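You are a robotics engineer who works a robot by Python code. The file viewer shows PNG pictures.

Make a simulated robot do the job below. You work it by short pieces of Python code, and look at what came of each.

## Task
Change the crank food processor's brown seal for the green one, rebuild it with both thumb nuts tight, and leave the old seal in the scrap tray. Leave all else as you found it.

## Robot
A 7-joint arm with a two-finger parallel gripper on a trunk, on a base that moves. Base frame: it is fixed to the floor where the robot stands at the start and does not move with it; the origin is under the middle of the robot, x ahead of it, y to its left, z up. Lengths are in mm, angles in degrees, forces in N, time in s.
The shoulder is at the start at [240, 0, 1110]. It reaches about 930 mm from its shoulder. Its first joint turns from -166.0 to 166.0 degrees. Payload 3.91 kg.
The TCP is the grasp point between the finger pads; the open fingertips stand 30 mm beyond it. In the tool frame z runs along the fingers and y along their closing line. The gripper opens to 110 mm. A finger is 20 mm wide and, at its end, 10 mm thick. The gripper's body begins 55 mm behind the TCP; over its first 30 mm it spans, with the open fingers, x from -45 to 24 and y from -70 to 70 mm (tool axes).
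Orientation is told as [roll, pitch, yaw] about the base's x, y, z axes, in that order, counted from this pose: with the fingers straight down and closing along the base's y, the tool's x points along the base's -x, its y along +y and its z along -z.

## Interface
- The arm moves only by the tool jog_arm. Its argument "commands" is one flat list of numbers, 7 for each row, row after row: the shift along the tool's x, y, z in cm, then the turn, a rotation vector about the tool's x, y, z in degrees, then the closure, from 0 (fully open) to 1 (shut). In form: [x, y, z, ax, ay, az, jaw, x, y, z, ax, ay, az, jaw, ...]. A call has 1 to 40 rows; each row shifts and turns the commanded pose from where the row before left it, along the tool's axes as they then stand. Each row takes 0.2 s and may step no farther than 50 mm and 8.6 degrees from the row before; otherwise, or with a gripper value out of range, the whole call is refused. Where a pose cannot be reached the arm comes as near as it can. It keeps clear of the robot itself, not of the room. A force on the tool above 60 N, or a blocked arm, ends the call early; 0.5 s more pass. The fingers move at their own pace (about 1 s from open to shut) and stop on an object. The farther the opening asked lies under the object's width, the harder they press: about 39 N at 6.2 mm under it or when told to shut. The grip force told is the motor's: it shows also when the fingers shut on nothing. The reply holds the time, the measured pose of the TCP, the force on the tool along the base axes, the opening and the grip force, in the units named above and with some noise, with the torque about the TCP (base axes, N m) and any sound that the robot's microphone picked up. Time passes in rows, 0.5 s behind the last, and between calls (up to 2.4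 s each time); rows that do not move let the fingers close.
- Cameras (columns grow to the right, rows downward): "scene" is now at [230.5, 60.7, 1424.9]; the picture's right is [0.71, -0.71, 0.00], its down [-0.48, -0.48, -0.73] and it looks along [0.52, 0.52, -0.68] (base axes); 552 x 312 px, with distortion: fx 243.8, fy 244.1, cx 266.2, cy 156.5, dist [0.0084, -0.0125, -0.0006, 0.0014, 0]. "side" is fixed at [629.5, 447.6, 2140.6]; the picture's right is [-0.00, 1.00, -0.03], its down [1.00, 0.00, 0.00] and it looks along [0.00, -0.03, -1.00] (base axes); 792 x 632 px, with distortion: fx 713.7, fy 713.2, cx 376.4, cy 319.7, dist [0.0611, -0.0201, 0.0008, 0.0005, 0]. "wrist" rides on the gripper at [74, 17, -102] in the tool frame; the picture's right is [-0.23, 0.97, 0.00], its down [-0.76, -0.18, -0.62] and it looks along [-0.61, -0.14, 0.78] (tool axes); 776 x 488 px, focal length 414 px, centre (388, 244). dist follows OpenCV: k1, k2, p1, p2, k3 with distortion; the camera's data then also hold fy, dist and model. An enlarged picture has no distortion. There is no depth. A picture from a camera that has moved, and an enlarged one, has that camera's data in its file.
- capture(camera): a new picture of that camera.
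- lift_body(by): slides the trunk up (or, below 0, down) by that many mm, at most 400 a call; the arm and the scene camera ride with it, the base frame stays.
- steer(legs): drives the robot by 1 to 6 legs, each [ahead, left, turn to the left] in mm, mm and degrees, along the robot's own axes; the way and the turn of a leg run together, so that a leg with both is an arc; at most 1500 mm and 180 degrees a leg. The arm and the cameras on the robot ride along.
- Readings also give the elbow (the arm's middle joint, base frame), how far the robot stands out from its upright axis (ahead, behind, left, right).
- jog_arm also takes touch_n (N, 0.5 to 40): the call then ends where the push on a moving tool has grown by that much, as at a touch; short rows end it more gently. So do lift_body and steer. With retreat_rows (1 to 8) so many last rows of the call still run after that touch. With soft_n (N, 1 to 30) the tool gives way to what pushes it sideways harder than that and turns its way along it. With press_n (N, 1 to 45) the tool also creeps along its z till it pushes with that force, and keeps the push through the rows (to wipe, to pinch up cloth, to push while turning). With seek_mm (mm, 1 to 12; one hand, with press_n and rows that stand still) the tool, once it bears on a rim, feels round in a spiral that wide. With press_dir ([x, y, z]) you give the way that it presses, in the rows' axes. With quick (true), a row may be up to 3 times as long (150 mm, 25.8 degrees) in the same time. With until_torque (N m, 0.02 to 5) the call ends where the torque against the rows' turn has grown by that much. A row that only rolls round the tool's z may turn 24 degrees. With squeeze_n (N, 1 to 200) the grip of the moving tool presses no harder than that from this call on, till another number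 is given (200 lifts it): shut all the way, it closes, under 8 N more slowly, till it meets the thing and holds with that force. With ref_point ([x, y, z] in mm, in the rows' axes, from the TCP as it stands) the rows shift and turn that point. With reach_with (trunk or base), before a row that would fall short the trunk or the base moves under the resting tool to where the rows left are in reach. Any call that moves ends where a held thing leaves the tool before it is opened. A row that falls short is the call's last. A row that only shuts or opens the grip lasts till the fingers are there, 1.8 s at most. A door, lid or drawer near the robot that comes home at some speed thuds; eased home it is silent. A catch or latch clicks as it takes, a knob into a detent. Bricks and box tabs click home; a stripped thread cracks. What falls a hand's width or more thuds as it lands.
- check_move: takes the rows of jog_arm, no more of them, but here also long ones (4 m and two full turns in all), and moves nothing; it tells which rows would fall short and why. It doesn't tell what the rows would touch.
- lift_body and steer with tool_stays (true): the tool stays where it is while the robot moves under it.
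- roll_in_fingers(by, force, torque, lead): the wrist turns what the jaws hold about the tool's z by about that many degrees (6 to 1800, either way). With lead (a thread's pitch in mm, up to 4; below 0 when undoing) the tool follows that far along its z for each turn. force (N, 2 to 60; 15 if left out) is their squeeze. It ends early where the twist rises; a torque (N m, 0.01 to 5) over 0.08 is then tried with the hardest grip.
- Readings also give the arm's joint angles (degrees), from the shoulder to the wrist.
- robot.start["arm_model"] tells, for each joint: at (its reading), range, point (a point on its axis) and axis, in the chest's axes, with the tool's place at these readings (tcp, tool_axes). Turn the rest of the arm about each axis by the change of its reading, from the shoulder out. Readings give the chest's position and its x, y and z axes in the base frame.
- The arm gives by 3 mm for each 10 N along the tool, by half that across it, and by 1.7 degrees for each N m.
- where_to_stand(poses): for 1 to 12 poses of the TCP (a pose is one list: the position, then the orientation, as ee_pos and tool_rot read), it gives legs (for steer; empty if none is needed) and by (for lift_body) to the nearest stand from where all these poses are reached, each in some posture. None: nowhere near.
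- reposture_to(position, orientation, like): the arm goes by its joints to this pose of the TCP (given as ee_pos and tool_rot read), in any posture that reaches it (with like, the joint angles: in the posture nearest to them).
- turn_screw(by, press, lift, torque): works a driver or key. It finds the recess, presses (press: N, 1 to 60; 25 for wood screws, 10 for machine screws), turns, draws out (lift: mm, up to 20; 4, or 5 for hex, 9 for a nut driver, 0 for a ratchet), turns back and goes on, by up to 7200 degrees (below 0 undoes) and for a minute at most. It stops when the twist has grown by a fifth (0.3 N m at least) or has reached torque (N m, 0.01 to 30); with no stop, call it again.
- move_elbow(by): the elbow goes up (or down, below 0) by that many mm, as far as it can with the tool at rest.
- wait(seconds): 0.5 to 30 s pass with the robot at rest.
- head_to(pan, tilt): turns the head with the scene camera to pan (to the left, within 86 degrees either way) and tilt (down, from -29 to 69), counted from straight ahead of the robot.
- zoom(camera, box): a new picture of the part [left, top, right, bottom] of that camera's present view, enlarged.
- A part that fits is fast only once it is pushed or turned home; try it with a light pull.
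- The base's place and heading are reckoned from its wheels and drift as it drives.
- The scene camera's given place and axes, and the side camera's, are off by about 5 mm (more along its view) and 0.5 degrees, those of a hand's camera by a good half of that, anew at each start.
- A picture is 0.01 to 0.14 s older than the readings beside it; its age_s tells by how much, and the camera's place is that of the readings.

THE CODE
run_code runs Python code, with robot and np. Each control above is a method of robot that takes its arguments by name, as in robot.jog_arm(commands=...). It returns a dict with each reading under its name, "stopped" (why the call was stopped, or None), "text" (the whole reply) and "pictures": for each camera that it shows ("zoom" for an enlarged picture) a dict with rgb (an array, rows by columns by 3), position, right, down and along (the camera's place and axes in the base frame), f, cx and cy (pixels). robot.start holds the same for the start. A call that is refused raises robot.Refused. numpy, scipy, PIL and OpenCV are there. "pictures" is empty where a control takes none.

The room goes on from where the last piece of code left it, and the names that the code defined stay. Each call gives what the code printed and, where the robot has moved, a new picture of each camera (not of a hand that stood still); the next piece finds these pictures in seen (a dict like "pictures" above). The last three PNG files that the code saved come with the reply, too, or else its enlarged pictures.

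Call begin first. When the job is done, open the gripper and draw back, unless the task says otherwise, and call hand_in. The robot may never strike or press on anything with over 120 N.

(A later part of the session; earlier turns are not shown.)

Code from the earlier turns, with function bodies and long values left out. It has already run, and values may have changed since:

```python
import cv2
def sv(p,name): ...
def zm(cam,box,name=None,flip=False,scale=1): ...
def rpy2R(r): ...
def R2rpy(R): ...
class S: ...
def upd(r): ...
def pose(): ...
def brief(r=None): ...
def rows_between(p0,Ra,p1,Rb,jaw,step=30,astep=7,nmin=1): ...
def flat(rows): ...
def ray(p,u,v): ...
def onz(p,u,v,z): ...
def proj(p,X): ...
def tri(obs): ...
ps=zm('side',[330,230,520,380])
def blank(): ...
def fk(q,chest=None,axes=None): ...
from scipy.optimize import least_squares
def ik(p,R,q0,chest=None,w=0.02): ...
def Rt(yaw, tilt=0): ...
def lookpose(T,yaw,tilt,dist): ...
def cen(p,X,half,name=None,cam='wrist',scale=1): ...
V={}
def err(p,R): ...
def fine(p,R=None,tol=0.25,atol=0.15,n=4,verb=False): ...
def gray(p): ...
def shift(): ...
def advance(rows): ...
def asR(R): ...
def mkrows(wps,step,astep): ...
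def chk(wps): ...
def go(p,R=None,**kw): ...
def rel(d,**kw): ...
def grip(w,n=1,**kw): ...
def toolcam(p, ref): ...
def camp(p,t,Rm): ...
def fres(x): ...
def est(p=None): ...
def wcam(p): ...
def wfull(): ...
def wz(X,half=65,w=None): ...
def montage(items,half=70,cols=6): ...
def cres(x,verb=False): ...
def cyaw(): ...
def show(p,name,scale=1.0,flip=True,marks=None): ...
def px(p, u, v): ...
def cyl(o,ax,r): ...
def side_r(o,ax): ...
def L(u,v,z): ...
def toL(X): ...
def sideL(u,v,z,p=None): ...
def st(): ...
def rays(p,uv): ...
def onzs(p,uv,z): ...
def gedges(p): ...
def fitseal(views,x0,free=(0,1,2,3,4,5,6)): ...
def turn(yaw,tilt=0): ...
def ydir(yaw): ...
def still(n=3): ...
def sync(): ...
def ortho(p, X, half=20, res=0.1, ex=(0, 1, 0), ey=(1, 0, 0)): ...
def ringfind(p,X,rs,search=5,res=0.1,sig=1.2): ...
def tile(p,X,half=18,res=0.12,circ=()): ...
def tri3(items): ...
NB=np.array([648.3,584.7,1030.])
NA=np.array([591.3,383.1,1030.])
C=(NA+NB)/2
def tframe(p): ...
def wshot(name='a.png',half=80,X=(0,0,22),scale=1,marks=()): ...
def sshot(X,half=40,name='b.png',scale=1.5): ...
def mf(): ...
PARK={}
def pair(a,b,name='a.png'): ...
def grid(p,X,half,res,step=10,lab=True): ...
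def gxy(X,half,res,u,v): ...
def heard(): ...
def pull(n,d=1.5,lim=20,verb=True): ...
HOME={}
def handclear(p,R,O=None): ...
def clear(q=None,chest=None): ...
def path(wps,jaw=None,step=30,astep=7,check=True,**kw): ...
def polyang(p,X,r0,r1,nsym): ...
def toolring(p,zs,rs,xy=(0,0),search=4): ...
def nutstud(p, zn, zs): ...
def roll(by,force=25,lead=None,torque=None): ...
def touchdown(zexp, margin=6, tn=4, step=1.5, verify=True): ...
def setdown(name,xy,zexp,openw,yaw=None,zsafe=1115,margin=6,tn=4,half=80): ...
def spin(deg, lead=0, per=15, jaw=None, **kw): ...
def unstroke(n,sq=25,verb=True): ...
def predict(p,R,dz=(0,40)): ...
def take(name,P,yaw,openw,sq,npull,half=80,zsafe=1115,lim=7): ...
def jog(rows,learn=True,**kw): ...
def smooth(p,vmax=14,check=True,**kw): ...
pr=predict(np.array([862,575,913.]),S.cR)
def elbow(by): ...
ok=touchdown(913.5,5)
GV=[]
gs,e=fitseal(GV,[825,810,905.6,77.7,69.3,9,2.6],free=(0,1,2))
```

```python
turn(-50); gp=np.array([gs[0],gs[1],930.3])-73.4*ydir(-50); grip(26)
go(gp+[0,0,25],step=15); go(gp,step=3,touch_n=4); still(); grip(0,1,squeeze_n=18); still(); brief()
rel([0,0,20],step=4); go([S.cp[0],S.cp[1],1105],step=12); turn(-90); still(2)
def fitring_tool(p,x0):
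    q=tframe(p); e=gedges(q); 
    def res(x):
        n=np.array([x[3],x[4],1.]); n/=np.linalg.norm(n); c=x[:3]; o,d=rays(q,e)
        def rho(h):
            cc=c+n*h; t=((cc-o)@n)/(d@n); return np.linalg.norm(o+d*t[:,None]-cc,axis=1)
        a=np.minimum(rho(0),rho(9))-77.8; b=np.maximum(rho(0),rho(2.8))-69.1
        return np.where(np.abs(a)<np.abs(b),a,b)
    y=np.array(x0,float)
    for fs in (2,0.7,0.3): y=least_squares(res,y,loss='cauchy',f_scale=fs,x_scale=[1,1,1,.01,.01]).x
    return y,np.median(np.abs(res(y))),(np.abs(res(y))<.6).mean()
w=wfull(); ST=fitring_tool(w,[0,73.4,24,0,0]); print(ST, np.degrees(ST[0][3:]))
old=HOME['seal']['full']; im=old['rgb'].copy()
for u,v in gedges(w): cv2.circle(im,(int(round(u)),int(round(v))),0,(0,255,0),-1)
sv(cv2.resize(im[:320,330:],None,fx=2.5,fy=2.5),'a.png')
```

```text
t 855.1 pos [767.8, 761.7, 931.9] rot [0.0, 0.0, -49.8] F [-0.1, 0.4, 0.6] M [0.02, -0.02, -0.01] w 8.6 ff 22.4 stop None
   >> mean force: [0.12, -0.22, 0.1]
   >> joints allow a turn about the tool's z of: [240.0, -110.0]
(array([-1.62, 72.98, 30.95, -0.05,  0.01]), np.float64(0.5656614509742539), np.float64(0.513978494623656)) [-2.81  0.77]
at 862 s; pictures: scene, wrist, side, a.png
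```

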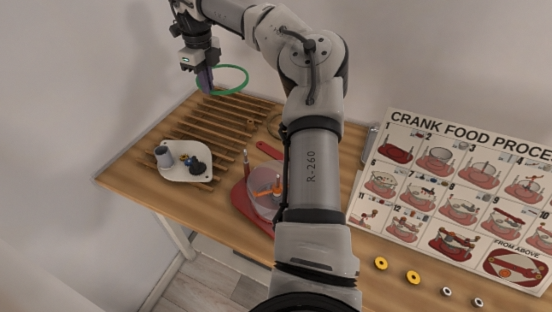

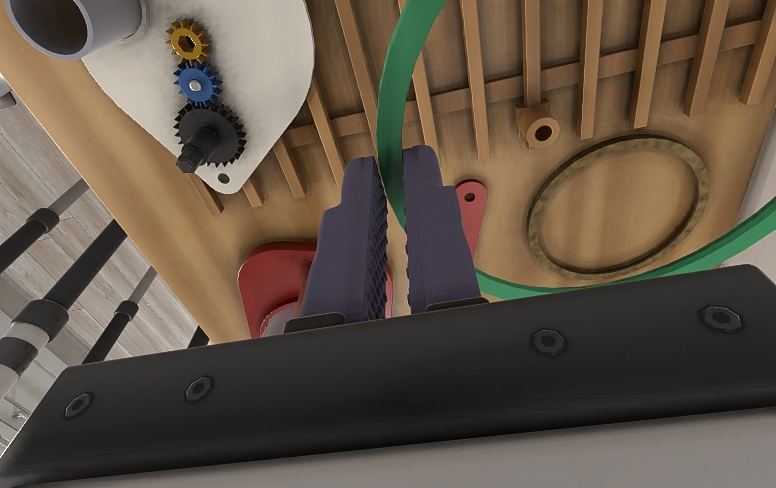

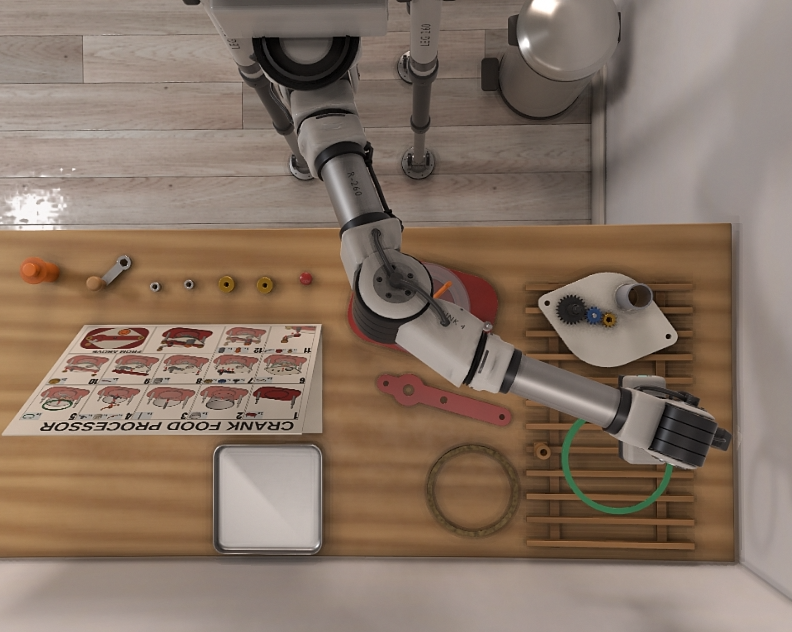

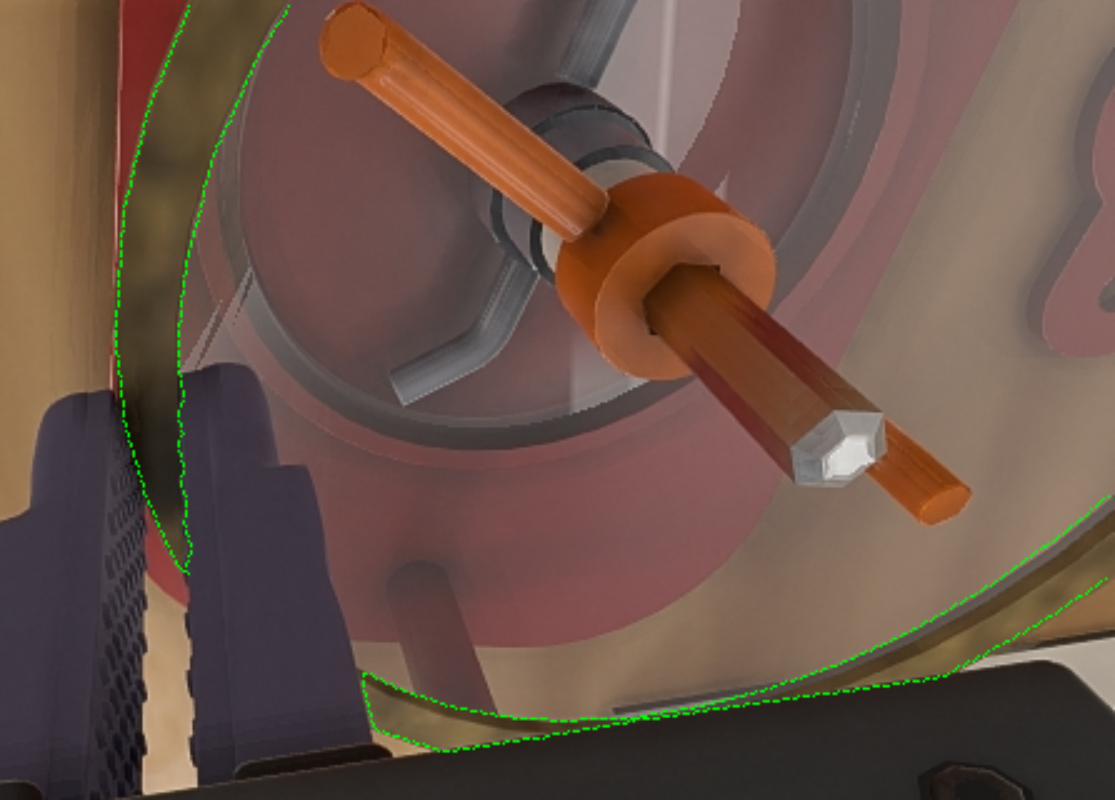

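```python
go([700,620,1105],step=20); go([546.3,483.6,1100],step=20); go([546.3,483.6,1045],step=10); go([546.3,483.6,1024],step=4,touch_n=4); still(); st()
def sidecirc(p,z,r=78,X=None):
    X=onz(p,391,307,z) if X is None else X
    f=ringfind(p,X,[r-.3,r,r+.3],4,res=.2); return f
ref=sidecirc(V['open'],986.5); ref2=sidecirc(V['open'],986.5,69); print(ref,ref2)
def greenside(z):
    p=zm('side',[350,250,500,370]); x,e=fitseal([p],[ref[0][0],ref[0][1],z,77.8,69.1,9,2.8],free=(0,1)); return p,x[:2]-(ref[0][:2]+ref2[0][:2])/2,e
p,d,e=greenside(S.last['ee_pos'][2]-25); print(d,e); sv(p,'a.png'); sshot([C[0],C[1],985],50,'b.png',1.6)
```

```text
t 870.5 pos [545.5, 483.1, 1022.9] rot [0.3, 0.0, -90.0] F [-0.3, 0.4, -0.7] M [0.02, 0.01, -0.02] w 8.5 ff 23.0 stop None
   >> mean force: [0.07, 0.06, -0.09]
   >> joints allow a turn about the tool's z of: [170.0, -180.0]
   q [42.6, 106.0, -80.8, 141.3, -73.2, 83.2, 9.1] elbow [567.2, 123.3, 1260.6] clear card/proc [183, 43]
(array([616.17, 485.5 , 986.5 ]), 78.3, 0.6347739929773623) (array([615.57, 486.3 , 986.5 ]), 69.3, 0.354453649086611)
[ 1.58 -1.21] 0.6300115533364163
at 870 s; pictures: scene, wrist, side, a.png, b.png
```

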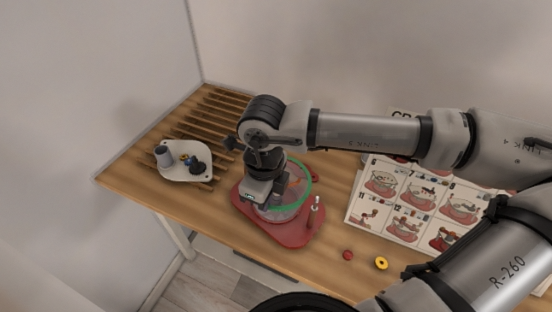

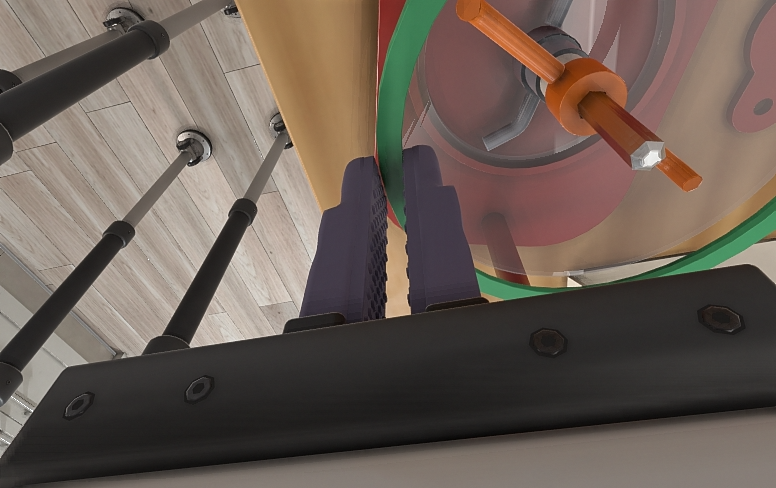

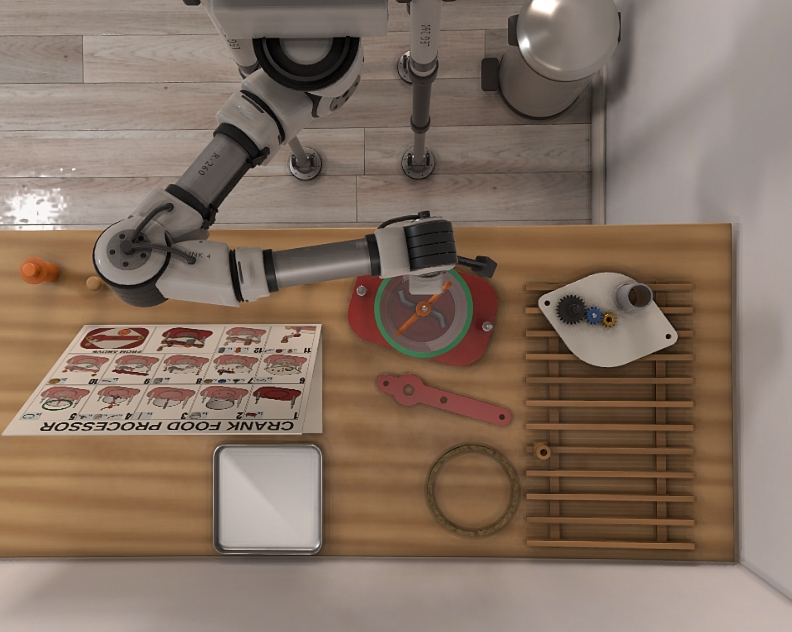

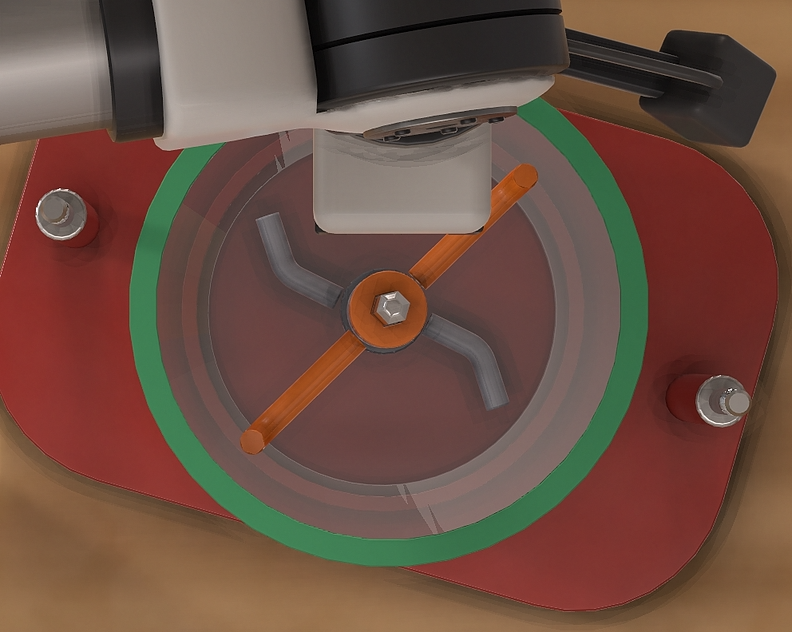

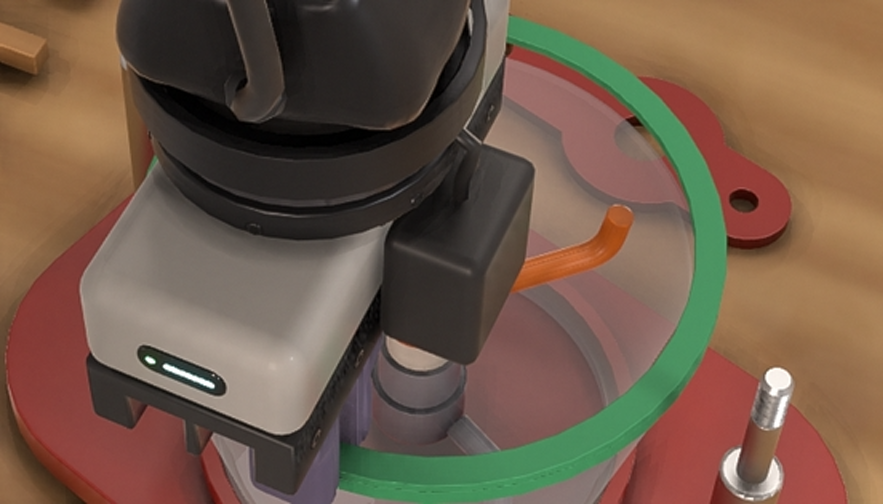

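```python
go([S.cp[0],S.cp[1]+0.9,1021],step=2,learn=False); still(2); p,d,e=greenside(S.last['ee_pos'][2]-25); print(d,S.last['ee_pos'])
for i in range(8):
    jog([[0,0,.15,0,0,0,1]]+[[0,0,0,0,0,0,1]]*3,learn=False); f=mf(); print(S.last['ee_pos'],f,S.last['moment'],heard())
    if f[2]>2.5: break
p,d,e=greenside(S.last['ee_pos'][2]-25); print(d); sv(p,'a.png'); sshot([C[0],C[1],985],50,'b.png',1.6)
```

```text
[ 2.99 -0.53] [547.1, 482.7, 1019.9]
[545.3, 484.0, 1018.4] [-0.15 -0.15 -0.12] [-0.03, 0.0, 0.01] []
[547.0, 485.0, 1018.2] [ 0.   -0.38  0.87] [0.0, 0.02, 0.01] []
[547.4, 484.8, 1016.8] [ 0.09  0.04 -0.03] [-0.02, -0.03, -0.03] []
[545.3, 484.4, 1014.5] [ 0.69 -0.18 -0.02] [0.01, 0.02, 0.01] []
[547.4, 483.8, 1014.0] [-0.01  0.15 -0.16] [0.01, 0.02, -0.03] []
[545.6, 483.7, 1013.5] [ 0.09 -0.04  0.06] [0.03, -0.01, 0.01] []
[546.0, 484.5, 1012.7] [ 0.07 -0.13  3.85] [-0.04, 0.0, 0.01] []
[ 2.44 -0.11]
at 878 s; pictures: scene, wrist, side, a.png, b.png
```

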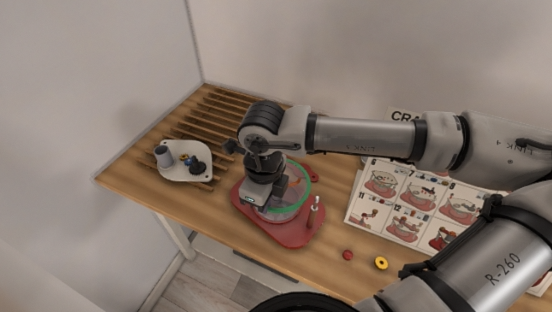

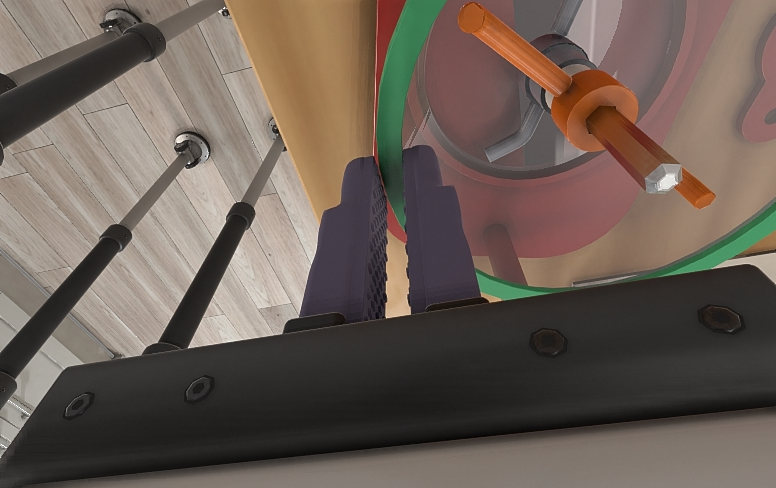

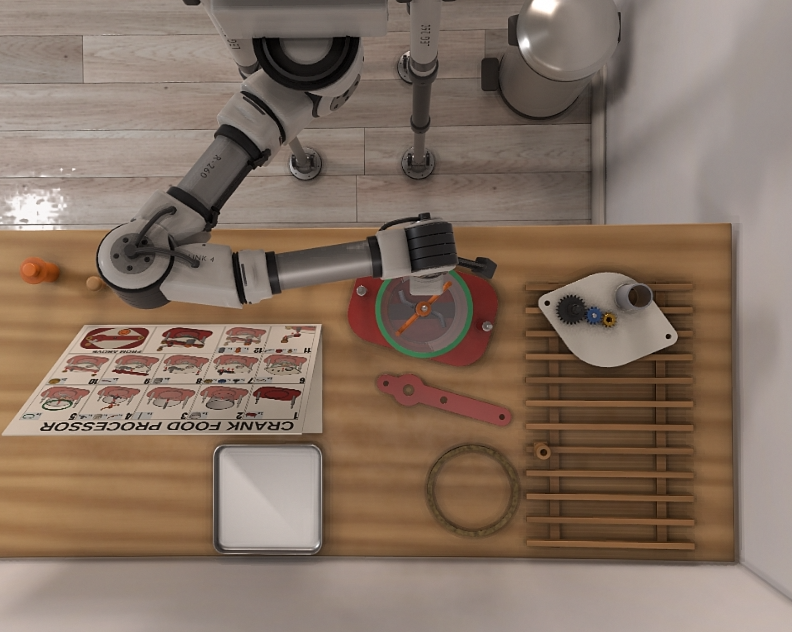

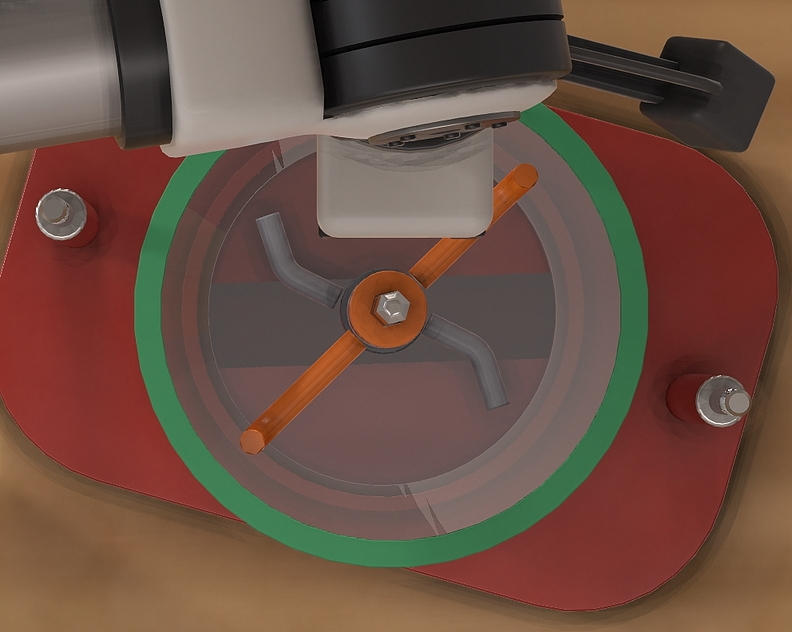

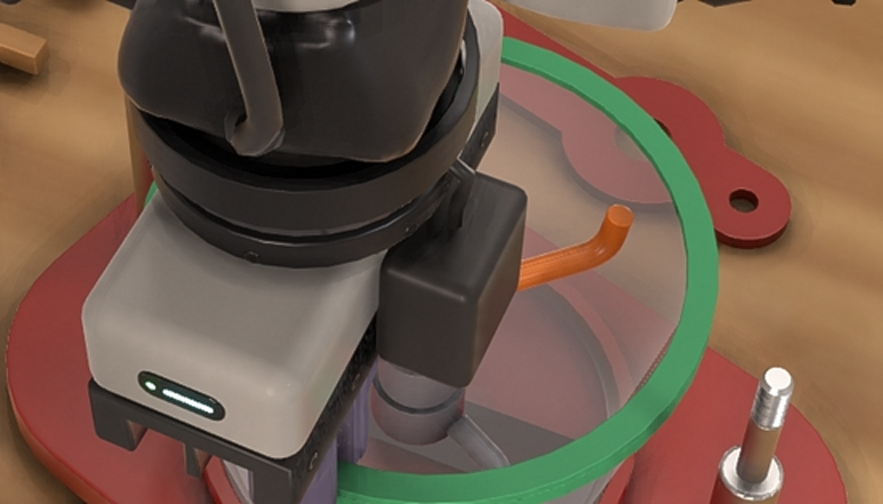

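```python
jog([[0,0,-.08,0,0,0,1]],learn=False); grip(24); still(2); rel([0,0,14],step=3); go([546,484,1100],step=15); grip(110)
GV=[]
for yaw in (-90,-180,0):
    turn(yaw); R=Rt(yaw); go([C[0]+R[0,0]*10,C[1]+R[1,0]*10,1150]); still(2); GV.append(wfull())
print(fitseal(GV,[619.5,483.3,986.5,77.8,69.1,9,2.8],free=(0,1,2)))
p,R=lookpose([C[0],C[1],985],-25,30,320); print(p); path([([520,610,1140],Rt(-25,15)),(p,R)],step=20,astep=5); st()
w=wfull(); pz=wz([C[0],C[1],985],170,w); show(pz,'a.png',1.7)
V['green']=zm('side',[350,250,500,370],'b.png')
```

```text
(array([620.87, 484.03, 988.19,  77.8 ,  69.1 ,   9.  ,   2.8 ]), np.float64(0.5345575171878636))
[ 466.36  590.65 1055.14]
t 900.3 pos [464.2, 589.2, 1054.8] rot [0.1, -29.8, -25.0] F [0.0, 0.3, 0.5] M [0.01, -0.01, 0.03] w 110.1 ff 0.1 stop None
   >> joints allow a turn about the tool's z of: [190.0, -150.0]
   q [-1.1, 117.9, -85.3, 138.4, -76.4, 100.8, -17.2] elbow [606.8, 374.5, 1327.1] clear card/proc [204, 172]
at 900 s; pictures: scene, wrist, side, a.png, b.png
```

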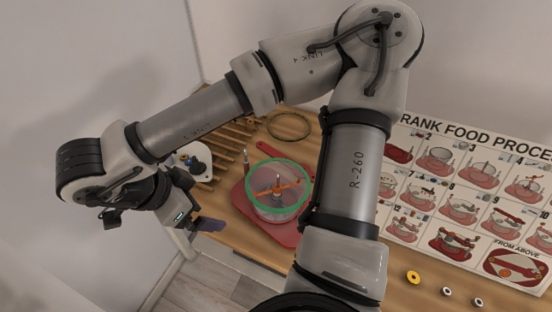

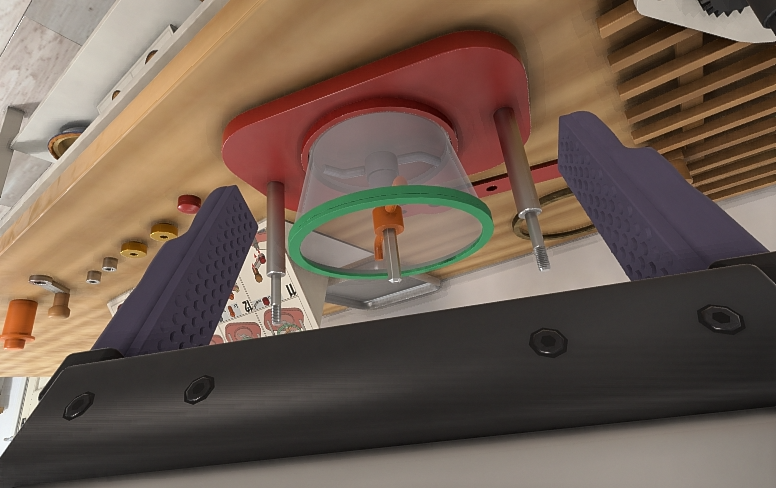

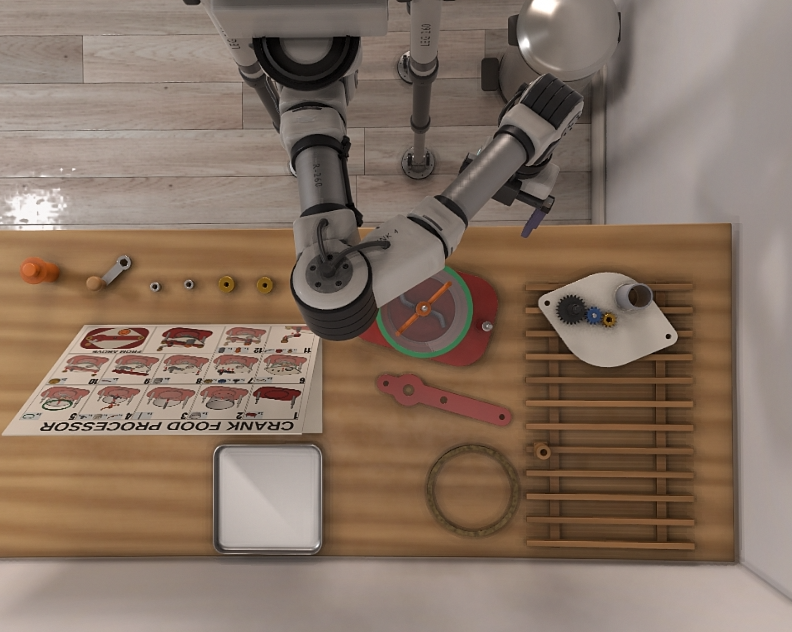

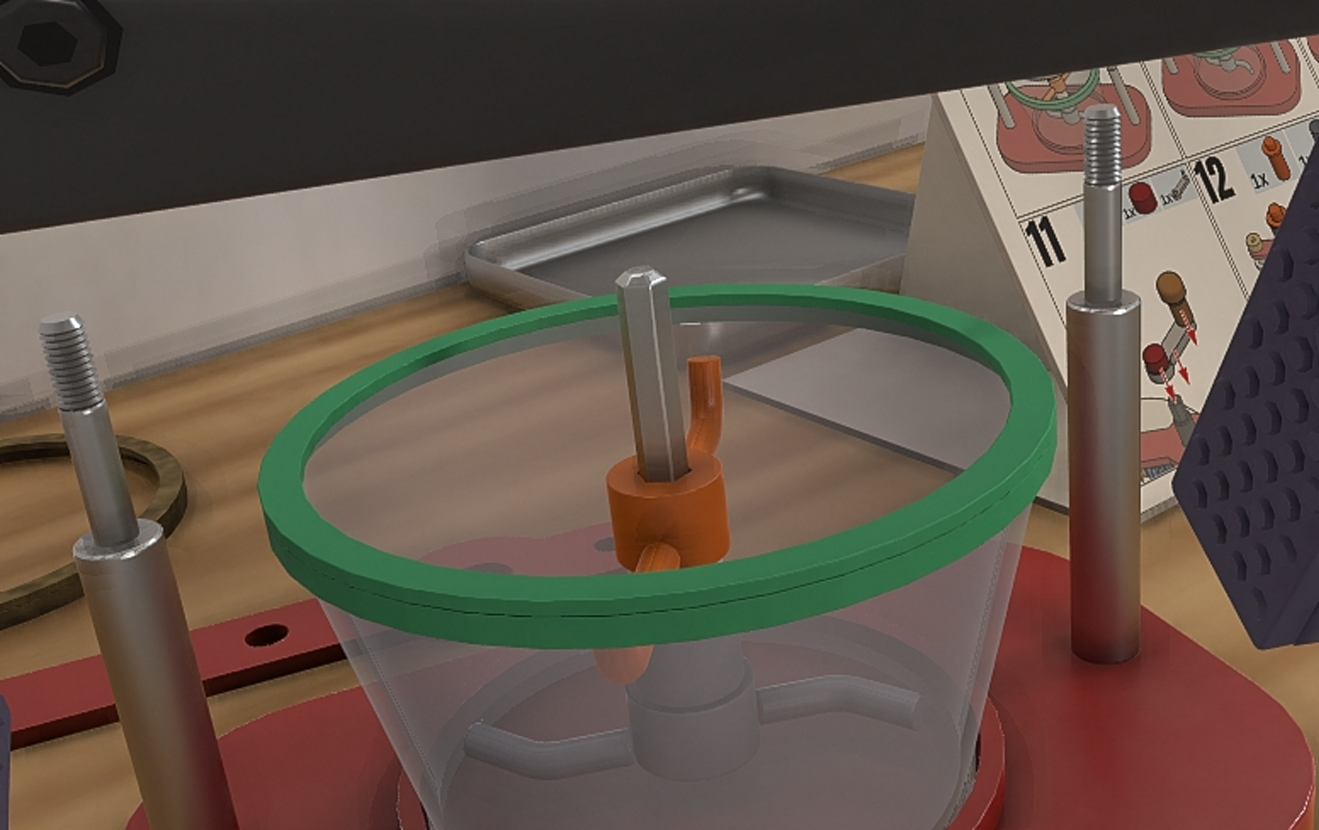

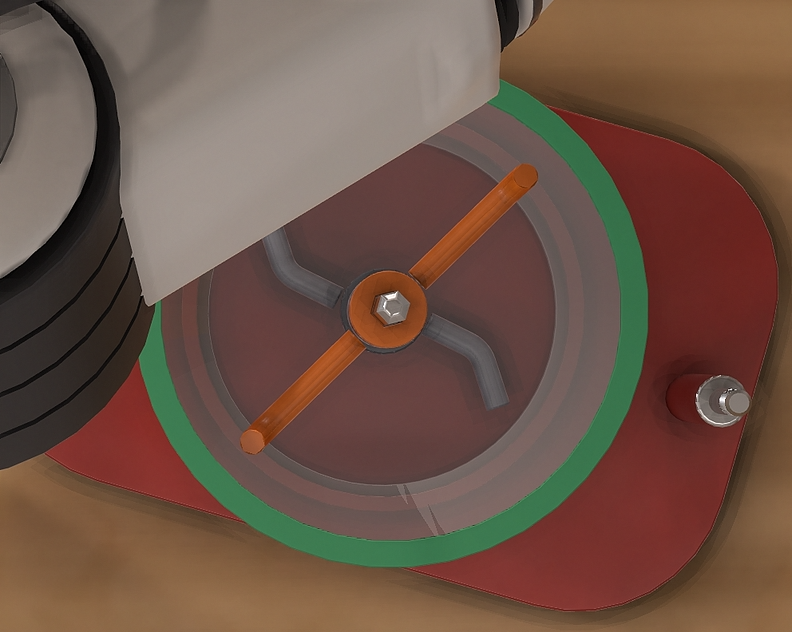

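```python
def fitring_w(views,x0,free):
    E=[gedges(p) for p in views]; x0=np.array(x0,float)
    def res(y):
        x=x0.copy(); x[free]=y; n=np.array([x[3],x[4],1.]); n/=np.linalg.norm(n); out=[]
        for p,e in zip(views,E):
            o,d=rays(p,e)
            def rho(h):
                cc=x[:3]-n*h; t=((cc-o)@n)/(d@n); return np.linalg.norm(o+d*t[:,None]-cc,axis=1)
            a=np.min([rho(h) for h in(0,3,6,9)],0)-77.9; b=np.maximum(rho(0),rho(3))-69.1
            out.append(np.where(np.abs(a)<np.abs(b),a,b))
        return np.concatenate(out)
    y=x0[free]
    for fs in (2,0.7,0.3): y=least_squares(res,y,loss='cauchy',f_scale=fs).x
    x=x0.copy(); x[free]=y; return x,np.median(np.abs(res(y)))
x,e=fitring_w([pz],[620.5,483.6,987,0,0],[0,1,2,3,4]); print(x[:3],np.degrees(x[3:]),e)
print('shoulder B',cyl(px(pz,122,559),NB,8),'shoulder A',cyl(px(pz,1104,313),NA,8))
print('stud tops',cyl(px(pz,59,319),NB,0),cyl(px(pz,1100,108),NA,0),'hex top',cyl(px(pz,640,270),C,0))
a=gray(V['open']);b=gray(V['green']); 
for nm,sl in (('hub',np.s_[260:355,340:440]),('post',np.s_[360:440,660:760]),('blade tip',np.s_[400:470,220:300])): print(nm,cv2.phaseCorrelate(a[sl].copy(),b[sl].copy())[0])
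```

```text
[620.37 484.46 986.61] [-0.17  0.07] 0.30855023096719947
shoulder B [640.53 586.62 985.65] shoulder A [586.25 389.3  985.9 ]
stud tops [ 648.29  584.65 1028.34] [ 591.72  383.45 1028.36] hex top [ 619.88  484.03 1015.05]
hub (-0.27610626238731584, 1.0069978615906123)
post (-0.10726195639887237, 0.006705772948549793)
blade tip (-0.058509779626170655, 1.0505341208103687)
at 900 s; pictures: none, as the robot has not moved
```

```python
ls=zm('side',[530,255,690,383],'b.png'); zl=901.5
def sring(p,u,v,z,rs,search=2.5): return ringfind(p,onz(p,u,v,z),rs,search)
k=792/160.
hA=sring(ls,(547-530)*k,(303-255)*k,zl,np.arange(4.2,5.6,.1),4); hB=sring(ls,(668-530)*k,(336-255)*k,zl,np.arange(4.2,5.6,.1),4); print(hA,hB,np.linalg.norm(hA[0]-hB[0]))
path([([520,610,1140],Rt(-25,10)),([580,700,1120],Rt(-90))],step=20,astep=5); turn(-142.8); grip(58)
LP=PARK['lid']; P=np.array([600.2,832.7,967.8]); go([P[0],P[1],1120]); go(P+[0,0,40],Rt(-142.7),step=20); go(P+[0,0,30],step=5); go(P,step=5,touch_n=5); still(2); brief()
a=wshot(None,190,(0,0,35))
def lidfeat(p):
    q=tframe(p); t=ringfind(q,np.array([0,0,5.]),[17.9,18,18.1],4); pin=ringfind(q,np.array(PIN0),[2.9,3.0,3.1,3.2],3); return t,pin
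q=tframe(HOME['tube']['held']); o,d=ray(q,775-41,487-304); PIN0=o+d*(52.5-o[2])/d[2]; print(PIN0)
print('home',lidfeat(HOME['tube']['held'])); print('parked',lidfeat(LP['after'])); print('now',lidfeat(a)); pair(LP['after'],a)
```

```text
(array([605.47, 699.65, 901.5 ]), 4.899999999999998, 0.9836838823125031) (array([661.87, 902.3 , 901.5 ]), 4.899999999999998, 0.9881915172042551) 210.35180258349223
t 915.6 pos [599.1, 833.3, 967.5] rot [-0.2, -0.2, -142.8] F [0.0, -0.5, 0.4] M [0.0, -0.02, 0.01] w 57.9 ff 0.1 stop None
   >> mean force: [0.23, 0.19, -0.34]
   >> joints allow a turn about the tool's z of: [110.0, -230.0]
[-11.25  64.27  52.5 ]
home ((array([-0.6,  0.1,  5. ]), 17.9, 0.6375923431293213), (array([-12.05,  65.17,  52.5 ]), 2.9, 0.6664334468700703))
parked ((array([-1.2, -0.1,  5. ]), 17.9, 0.9537574694188677), (array([-12.55,  65.27,  52.5 ]), 2.9, 0.7194602722833132))
now ((array([1.3, 2.3, 5. ]), 17.9, 0.4984278370113268), (array([-9.25, 66.67, 52.5 ]), 3.2, 0.7363450856954583))
at 916 s; pictures: scene, wrist, side, b.png, a.png
```

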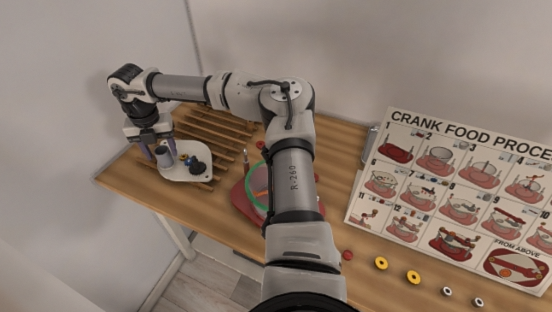

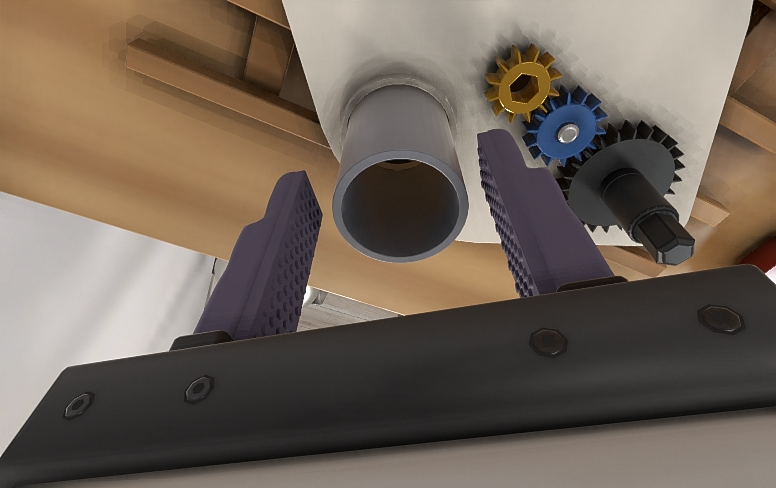

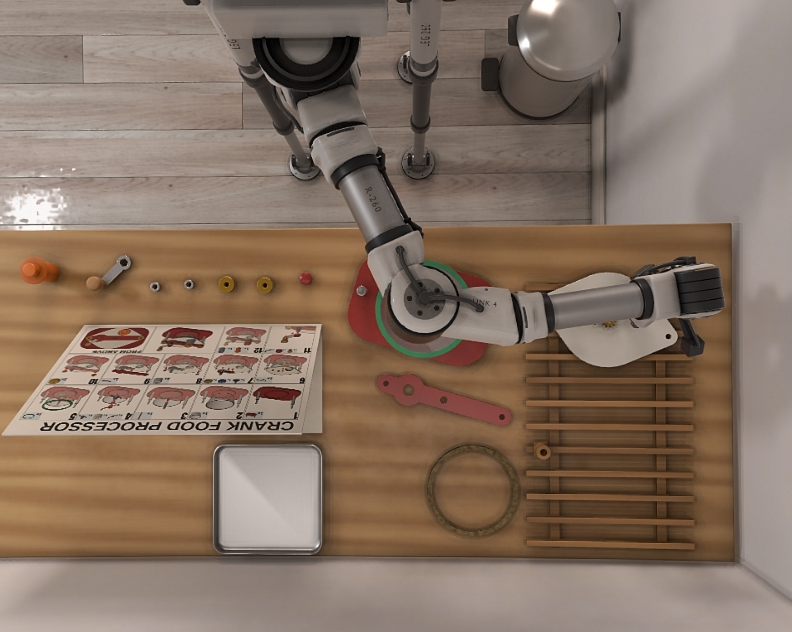

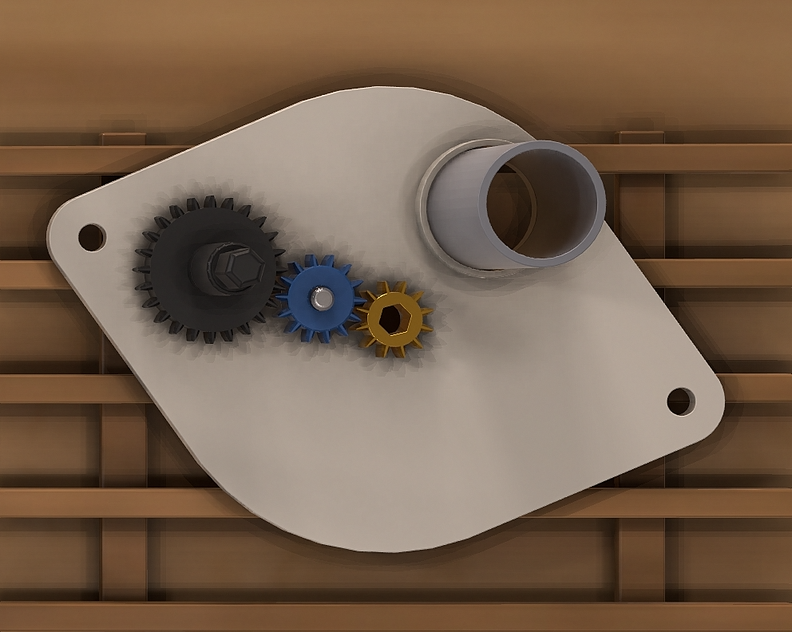

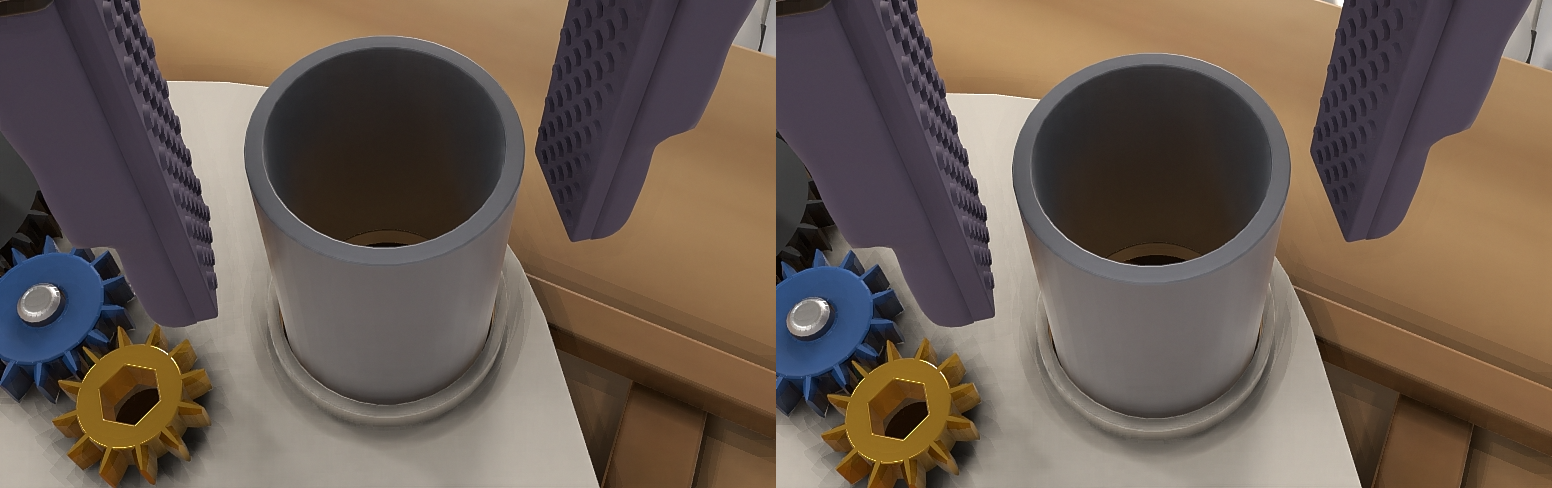

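```python
def tshift(pa,pb,X,half,res=.1,srch=4.5,mask=None):
    # shift (tool x,y) of what lies round X, from picture pa to picture pb
    X=np.array(X,float); A=ortho(tframe(pa),X,half,res); B=ortho(tframe(pb),X,half+srch,res)
    def ed(im):
        g=cv2.GaussianBlur(im.astype(np.float32),(0,0),1.3); m=np.sqrt((cv2.Sobel(g,cv2.CV_32F,1,0)**2+cv2.Sobel(g,cv2.CV_32F,0,1)**2).sum(2)); 
        ok=cv2.erode((im.sum(2)>0).astype(np.uint8),np.ones((11,11),np.uint8)); return np.sqrt(np.minimum(m,80))*ok
    m=cv2.matchTemplate(ed(B),ed(A),cv2.TM_CCOEFF_NORMED); _,s,_,l=cv2.minMaxLoc(m); c=(m.shape[0]-1)/2
    return np.array([(l[1]-c)*res,(l[0]-c)*res]),round(s,2)
def tmove(dx,dy,dz=0):
    return jog([[dx/10,dy/10,dz/10,0,0,0,S.jaw]]+[[0,0,0,0,0,0,S.jaw]]*2,learn=False)
H=HOME['tube']['held']
def lidsh(p): return tshift(H,p,[0,0,5],17),tshift(H,p,[-11.5,63,54],8),tshift(H,p,[12,49,54],10)
for i in range(4):
    a=wshot(None,190,(0,0,35)); s=lidsh(a); print(s,S.last['ee_pos'])
    if np.linalg.norm(s[0][0])<0.7: break
    tmove(*(s[0][0]*0.9))
grip(0,1,squeeze_n=25); still(); brief(); b=wshot(None,190,(0,0,35)); print(lidsh(b))
S.wt=2; pull(3,2.5,7); c=wshot(None,190,(0,0,35)); print(lidsh(c)); pair(H,c)
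```

```text
((array([2.3, 1.8]), 0.61), (array([2.2, 1.4]), 0.91), (array([1.9, 1.4]), 0.54)) [599.1, 833.3, 967.5]
((array([-0.4,  0.5]), 0.75), (array([-0.5,  0.2]), 0.94), (array([-0.6,  0.2]), 0.58)) [601.7, 834.2, 967.8]
t 918.6 pos [601.8, 834.1, 967.9] rot [-0.3, 0.0, -142.3] F [-0.1, -0.3, 0.5] M [-0.01, -0.03, 0.03] w 41.3 ff 22.9 stop None
   >> mean force: [0.12, -0.34, 0.18]
   >> joints allow a turn about the tool's z of: [110.0, -230.0]
((array([-0.2,  0.1]), 0.77), (array([-0.9, -0.2]), 0.93), (array([-0.9,  0.1]), 0.57))
0 [602.2, 834.9, 970.3] [ 0.44  0.1  -1.93] 41.3 []
1 [601.2, 833.8, 973.6] [-0.29 -0.05 -1.97] 41.3 []
2 [602.0, 833.7, 975.7] [ 0.05 -0.34 -2.54] 41.3 []
((array([-0.2,  0.1]), 0.77), (array([-0.9, -0.3]), 0.92), (array([-0.9,  0.1]), 0.57))
at 921 s; pictures: scene, wrist, side, a.png
```

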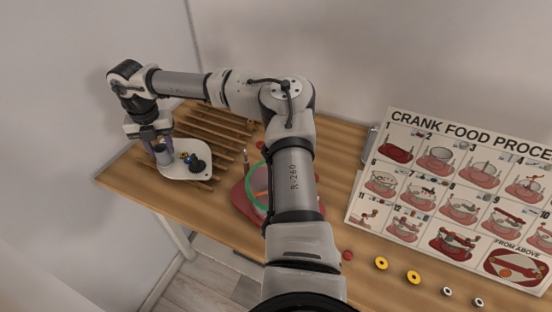

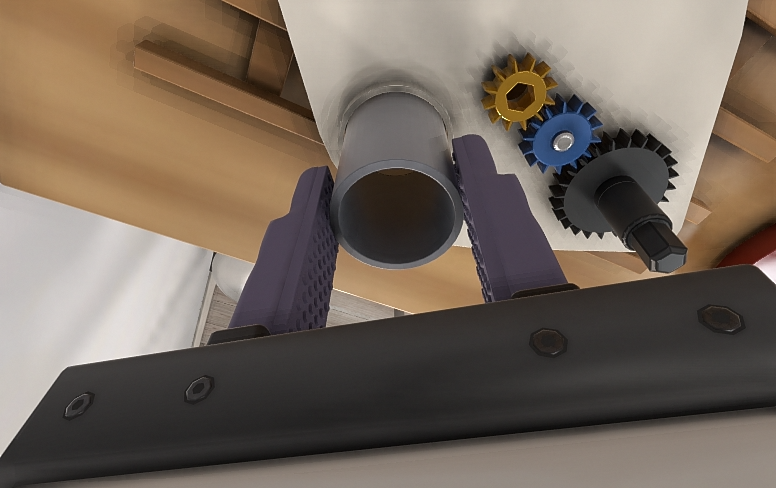

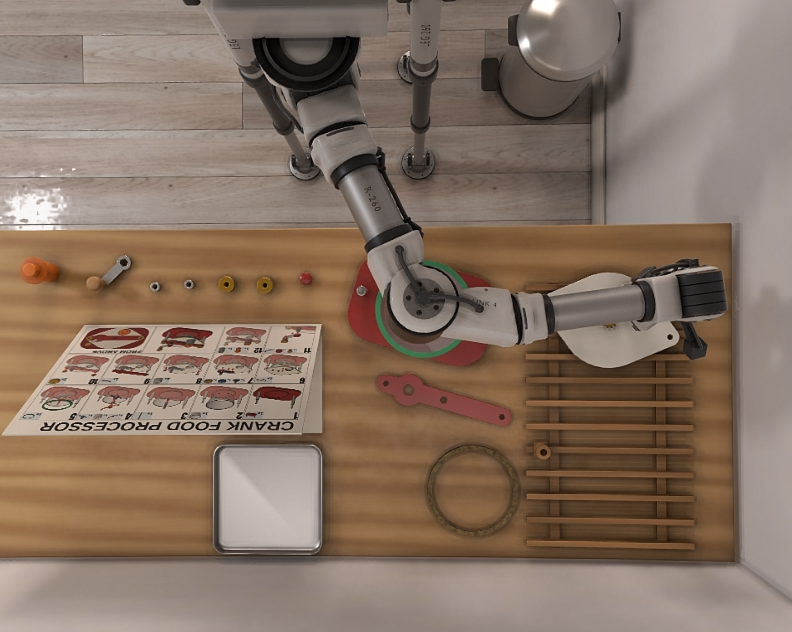

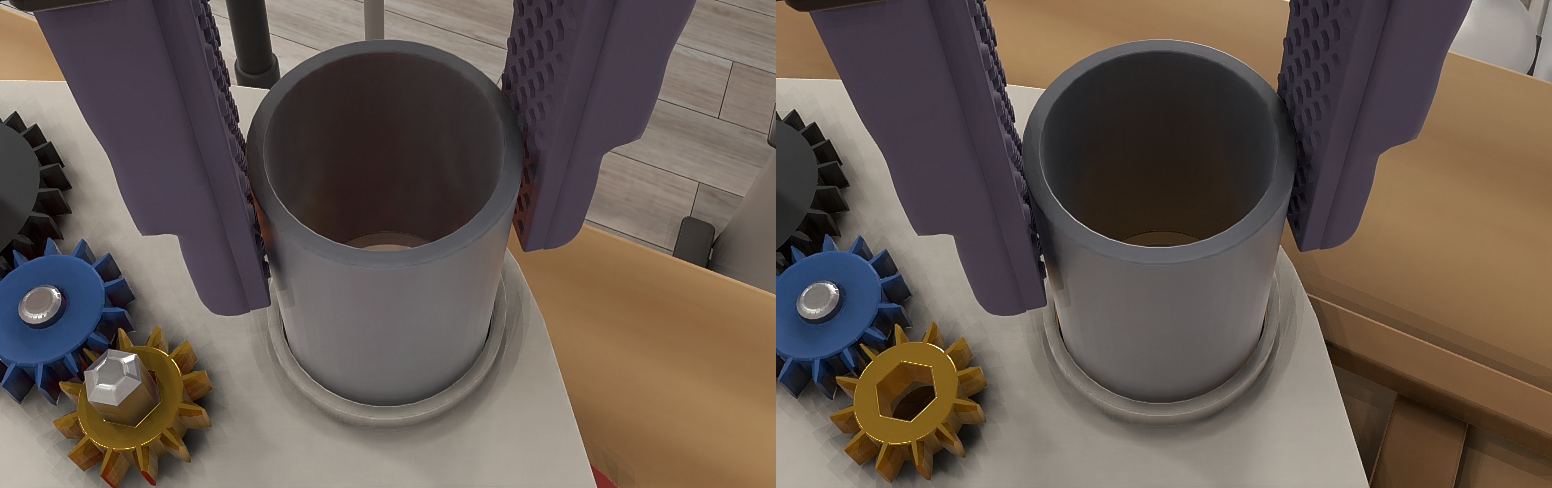

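```python
def lid_sdf(P,x):
    c,s=np.cos(np.radians(x[2])),np.sin(np.radians(x[2])); d=P[:,:2]-x[:2]; u=np.abs(d@[c,s]); v=np.abs(d@[-s,c])
    r1,r2,h=x[3],x[4],105.; b=(r1-r2)/h; a=np.sqrt(1-b*b); k=-b*v+a*u
    return np.where(k<0,np.hypot(u,v)-r1,np.where(k>a*h,np.hypot(u-h,v)-r2,a*v+b*u-r1))
def lid_edges(p):
    im=p['rgb'].astype(np.float32); m=((im[...,2]/(im[...,0]+1)>0.68)&(im[...,0]>90)).astype(np.uint8)
    m=cv2.morphologyEx(m,cv2.MORPH_OPEN,np.ones((3,3),np.uint8)); cs,_=cv2.findContours(m,cv2.RETR_EXTERNAL,cv2.CHAIN_APPROX_NONE)
    return np.vstack([c[:,0] for c in cs if len(c)>100]).astype(float)
def fitlid(p,z,x0,free=(0,1,2)):
    e=lid_edges(p); P1=onzs(p,e,z); P2=onzs(p,e,z-5); x0=np.array(x0,float); free=list(free)
    def res(y):
        x=x0.copy(); x[free]=y; return np.minimum(lid_sdf(P1,x),lid_sdf(P2,x))
    y=x0[free]
    for fs in (2,.6,.25): y=least_squares(res,y,loss='cauchy',f_scale=fs).x
    x=x0.copy(); x[free]=y; return x,int((np.abs(res(y))<.4).sum())
L0,n=fitlid(ps,991.5,[616,485.5,74.3,80,15],(0,1,2,3,4)); print('seated at start',L0,n)
print('parked',fitlid(ls,901.5,[633.6,801,74.4,L0[3],L0[4]]),(hA[0]+hB[0])/2,np.degrees(np.arctan2(*(hB[0]-hA[0])[1::-1])))
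sA=sring(V['open'],56,209,1029,[2.8,2.9,3.0]); sB=sring(V['open'],738,403,1029,[2.8,2.9,3.0]); SM=(sA[0]+sB[0])/2; SY=np.degrees(np.arctan2(*(sB[0]-sA[0])[1::-1])); print(sA,sB,SM,SY)
smooth([S.cp[0],S.cp[1],1130],10); smooth([582,517.7,1130],14); go([582,517.7,1130],Rt(-142.7),check=False); smooth([582,517.7,1106],4); still(2); st()
def lidnow(name=None):
    p=zm('side',[330,230,520,380],name); x,n=fitlid(p,S.last['ee_pos'][2]-65.5,L0); print('lid',x[:3],n,'to studs',SM[:2]-x[:2],SY-x[2],'to start pose',L0[:3]-x[:3]); return x
x=lidnow('a.png'); c=wshot(None,190,(0,0,35)); print(lidsh(c)); sshot(NA,30,'b.png',1.3)
```

```text
seated at start [616.11 485.6   74.31  80.75  14.87] 1113
parked (array([633.79, 800.92,  74.46,  80.75,  14.87]), 1452) [633.67 800.97 901.5 ] 74.44880354878272
(array([ 587.79,  384.5 , 1029.  ]), 2.9, 0.48833162742206415) (array([ 644.56,  586.72, 1029.  ]), 3.0, 0.9406385337408576) [ 616.18  485.61 1029.  ] 74.31827385319708
t 936.4 pos [582.5, 517.5, 1105.4] rot [0.3, 0.2, -142.8] F [0.1, -0.2, -2.4] M [0.09, 0.05, 0.01] w 41.3 ff 23.5 stop None
   >> mean force: [-0.29, -0.13, -2.26]
   >> joints allow a turn about the tool's z of: [120.0, -230.0]
   q [35.3, 105.7, -70.1, 127.7, -65.7, 95.5, 59.3] elbow [588.5, 159.8, 1260.8] clear card/proc [176, 113]
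lid [615.46 484.14  73.97] 739 to studs [0.72 1.47] 0.3478606688249215 to start pose [0.66 1.47 0.34]
((array([-0.3,  0. ]), 0.75), (array([-0.8, -0.4]), 0.94), (array([-0.9,  0. ]), 0.56))
at 936 s; pictures: scene, wrist, side, a.png, b.png
```

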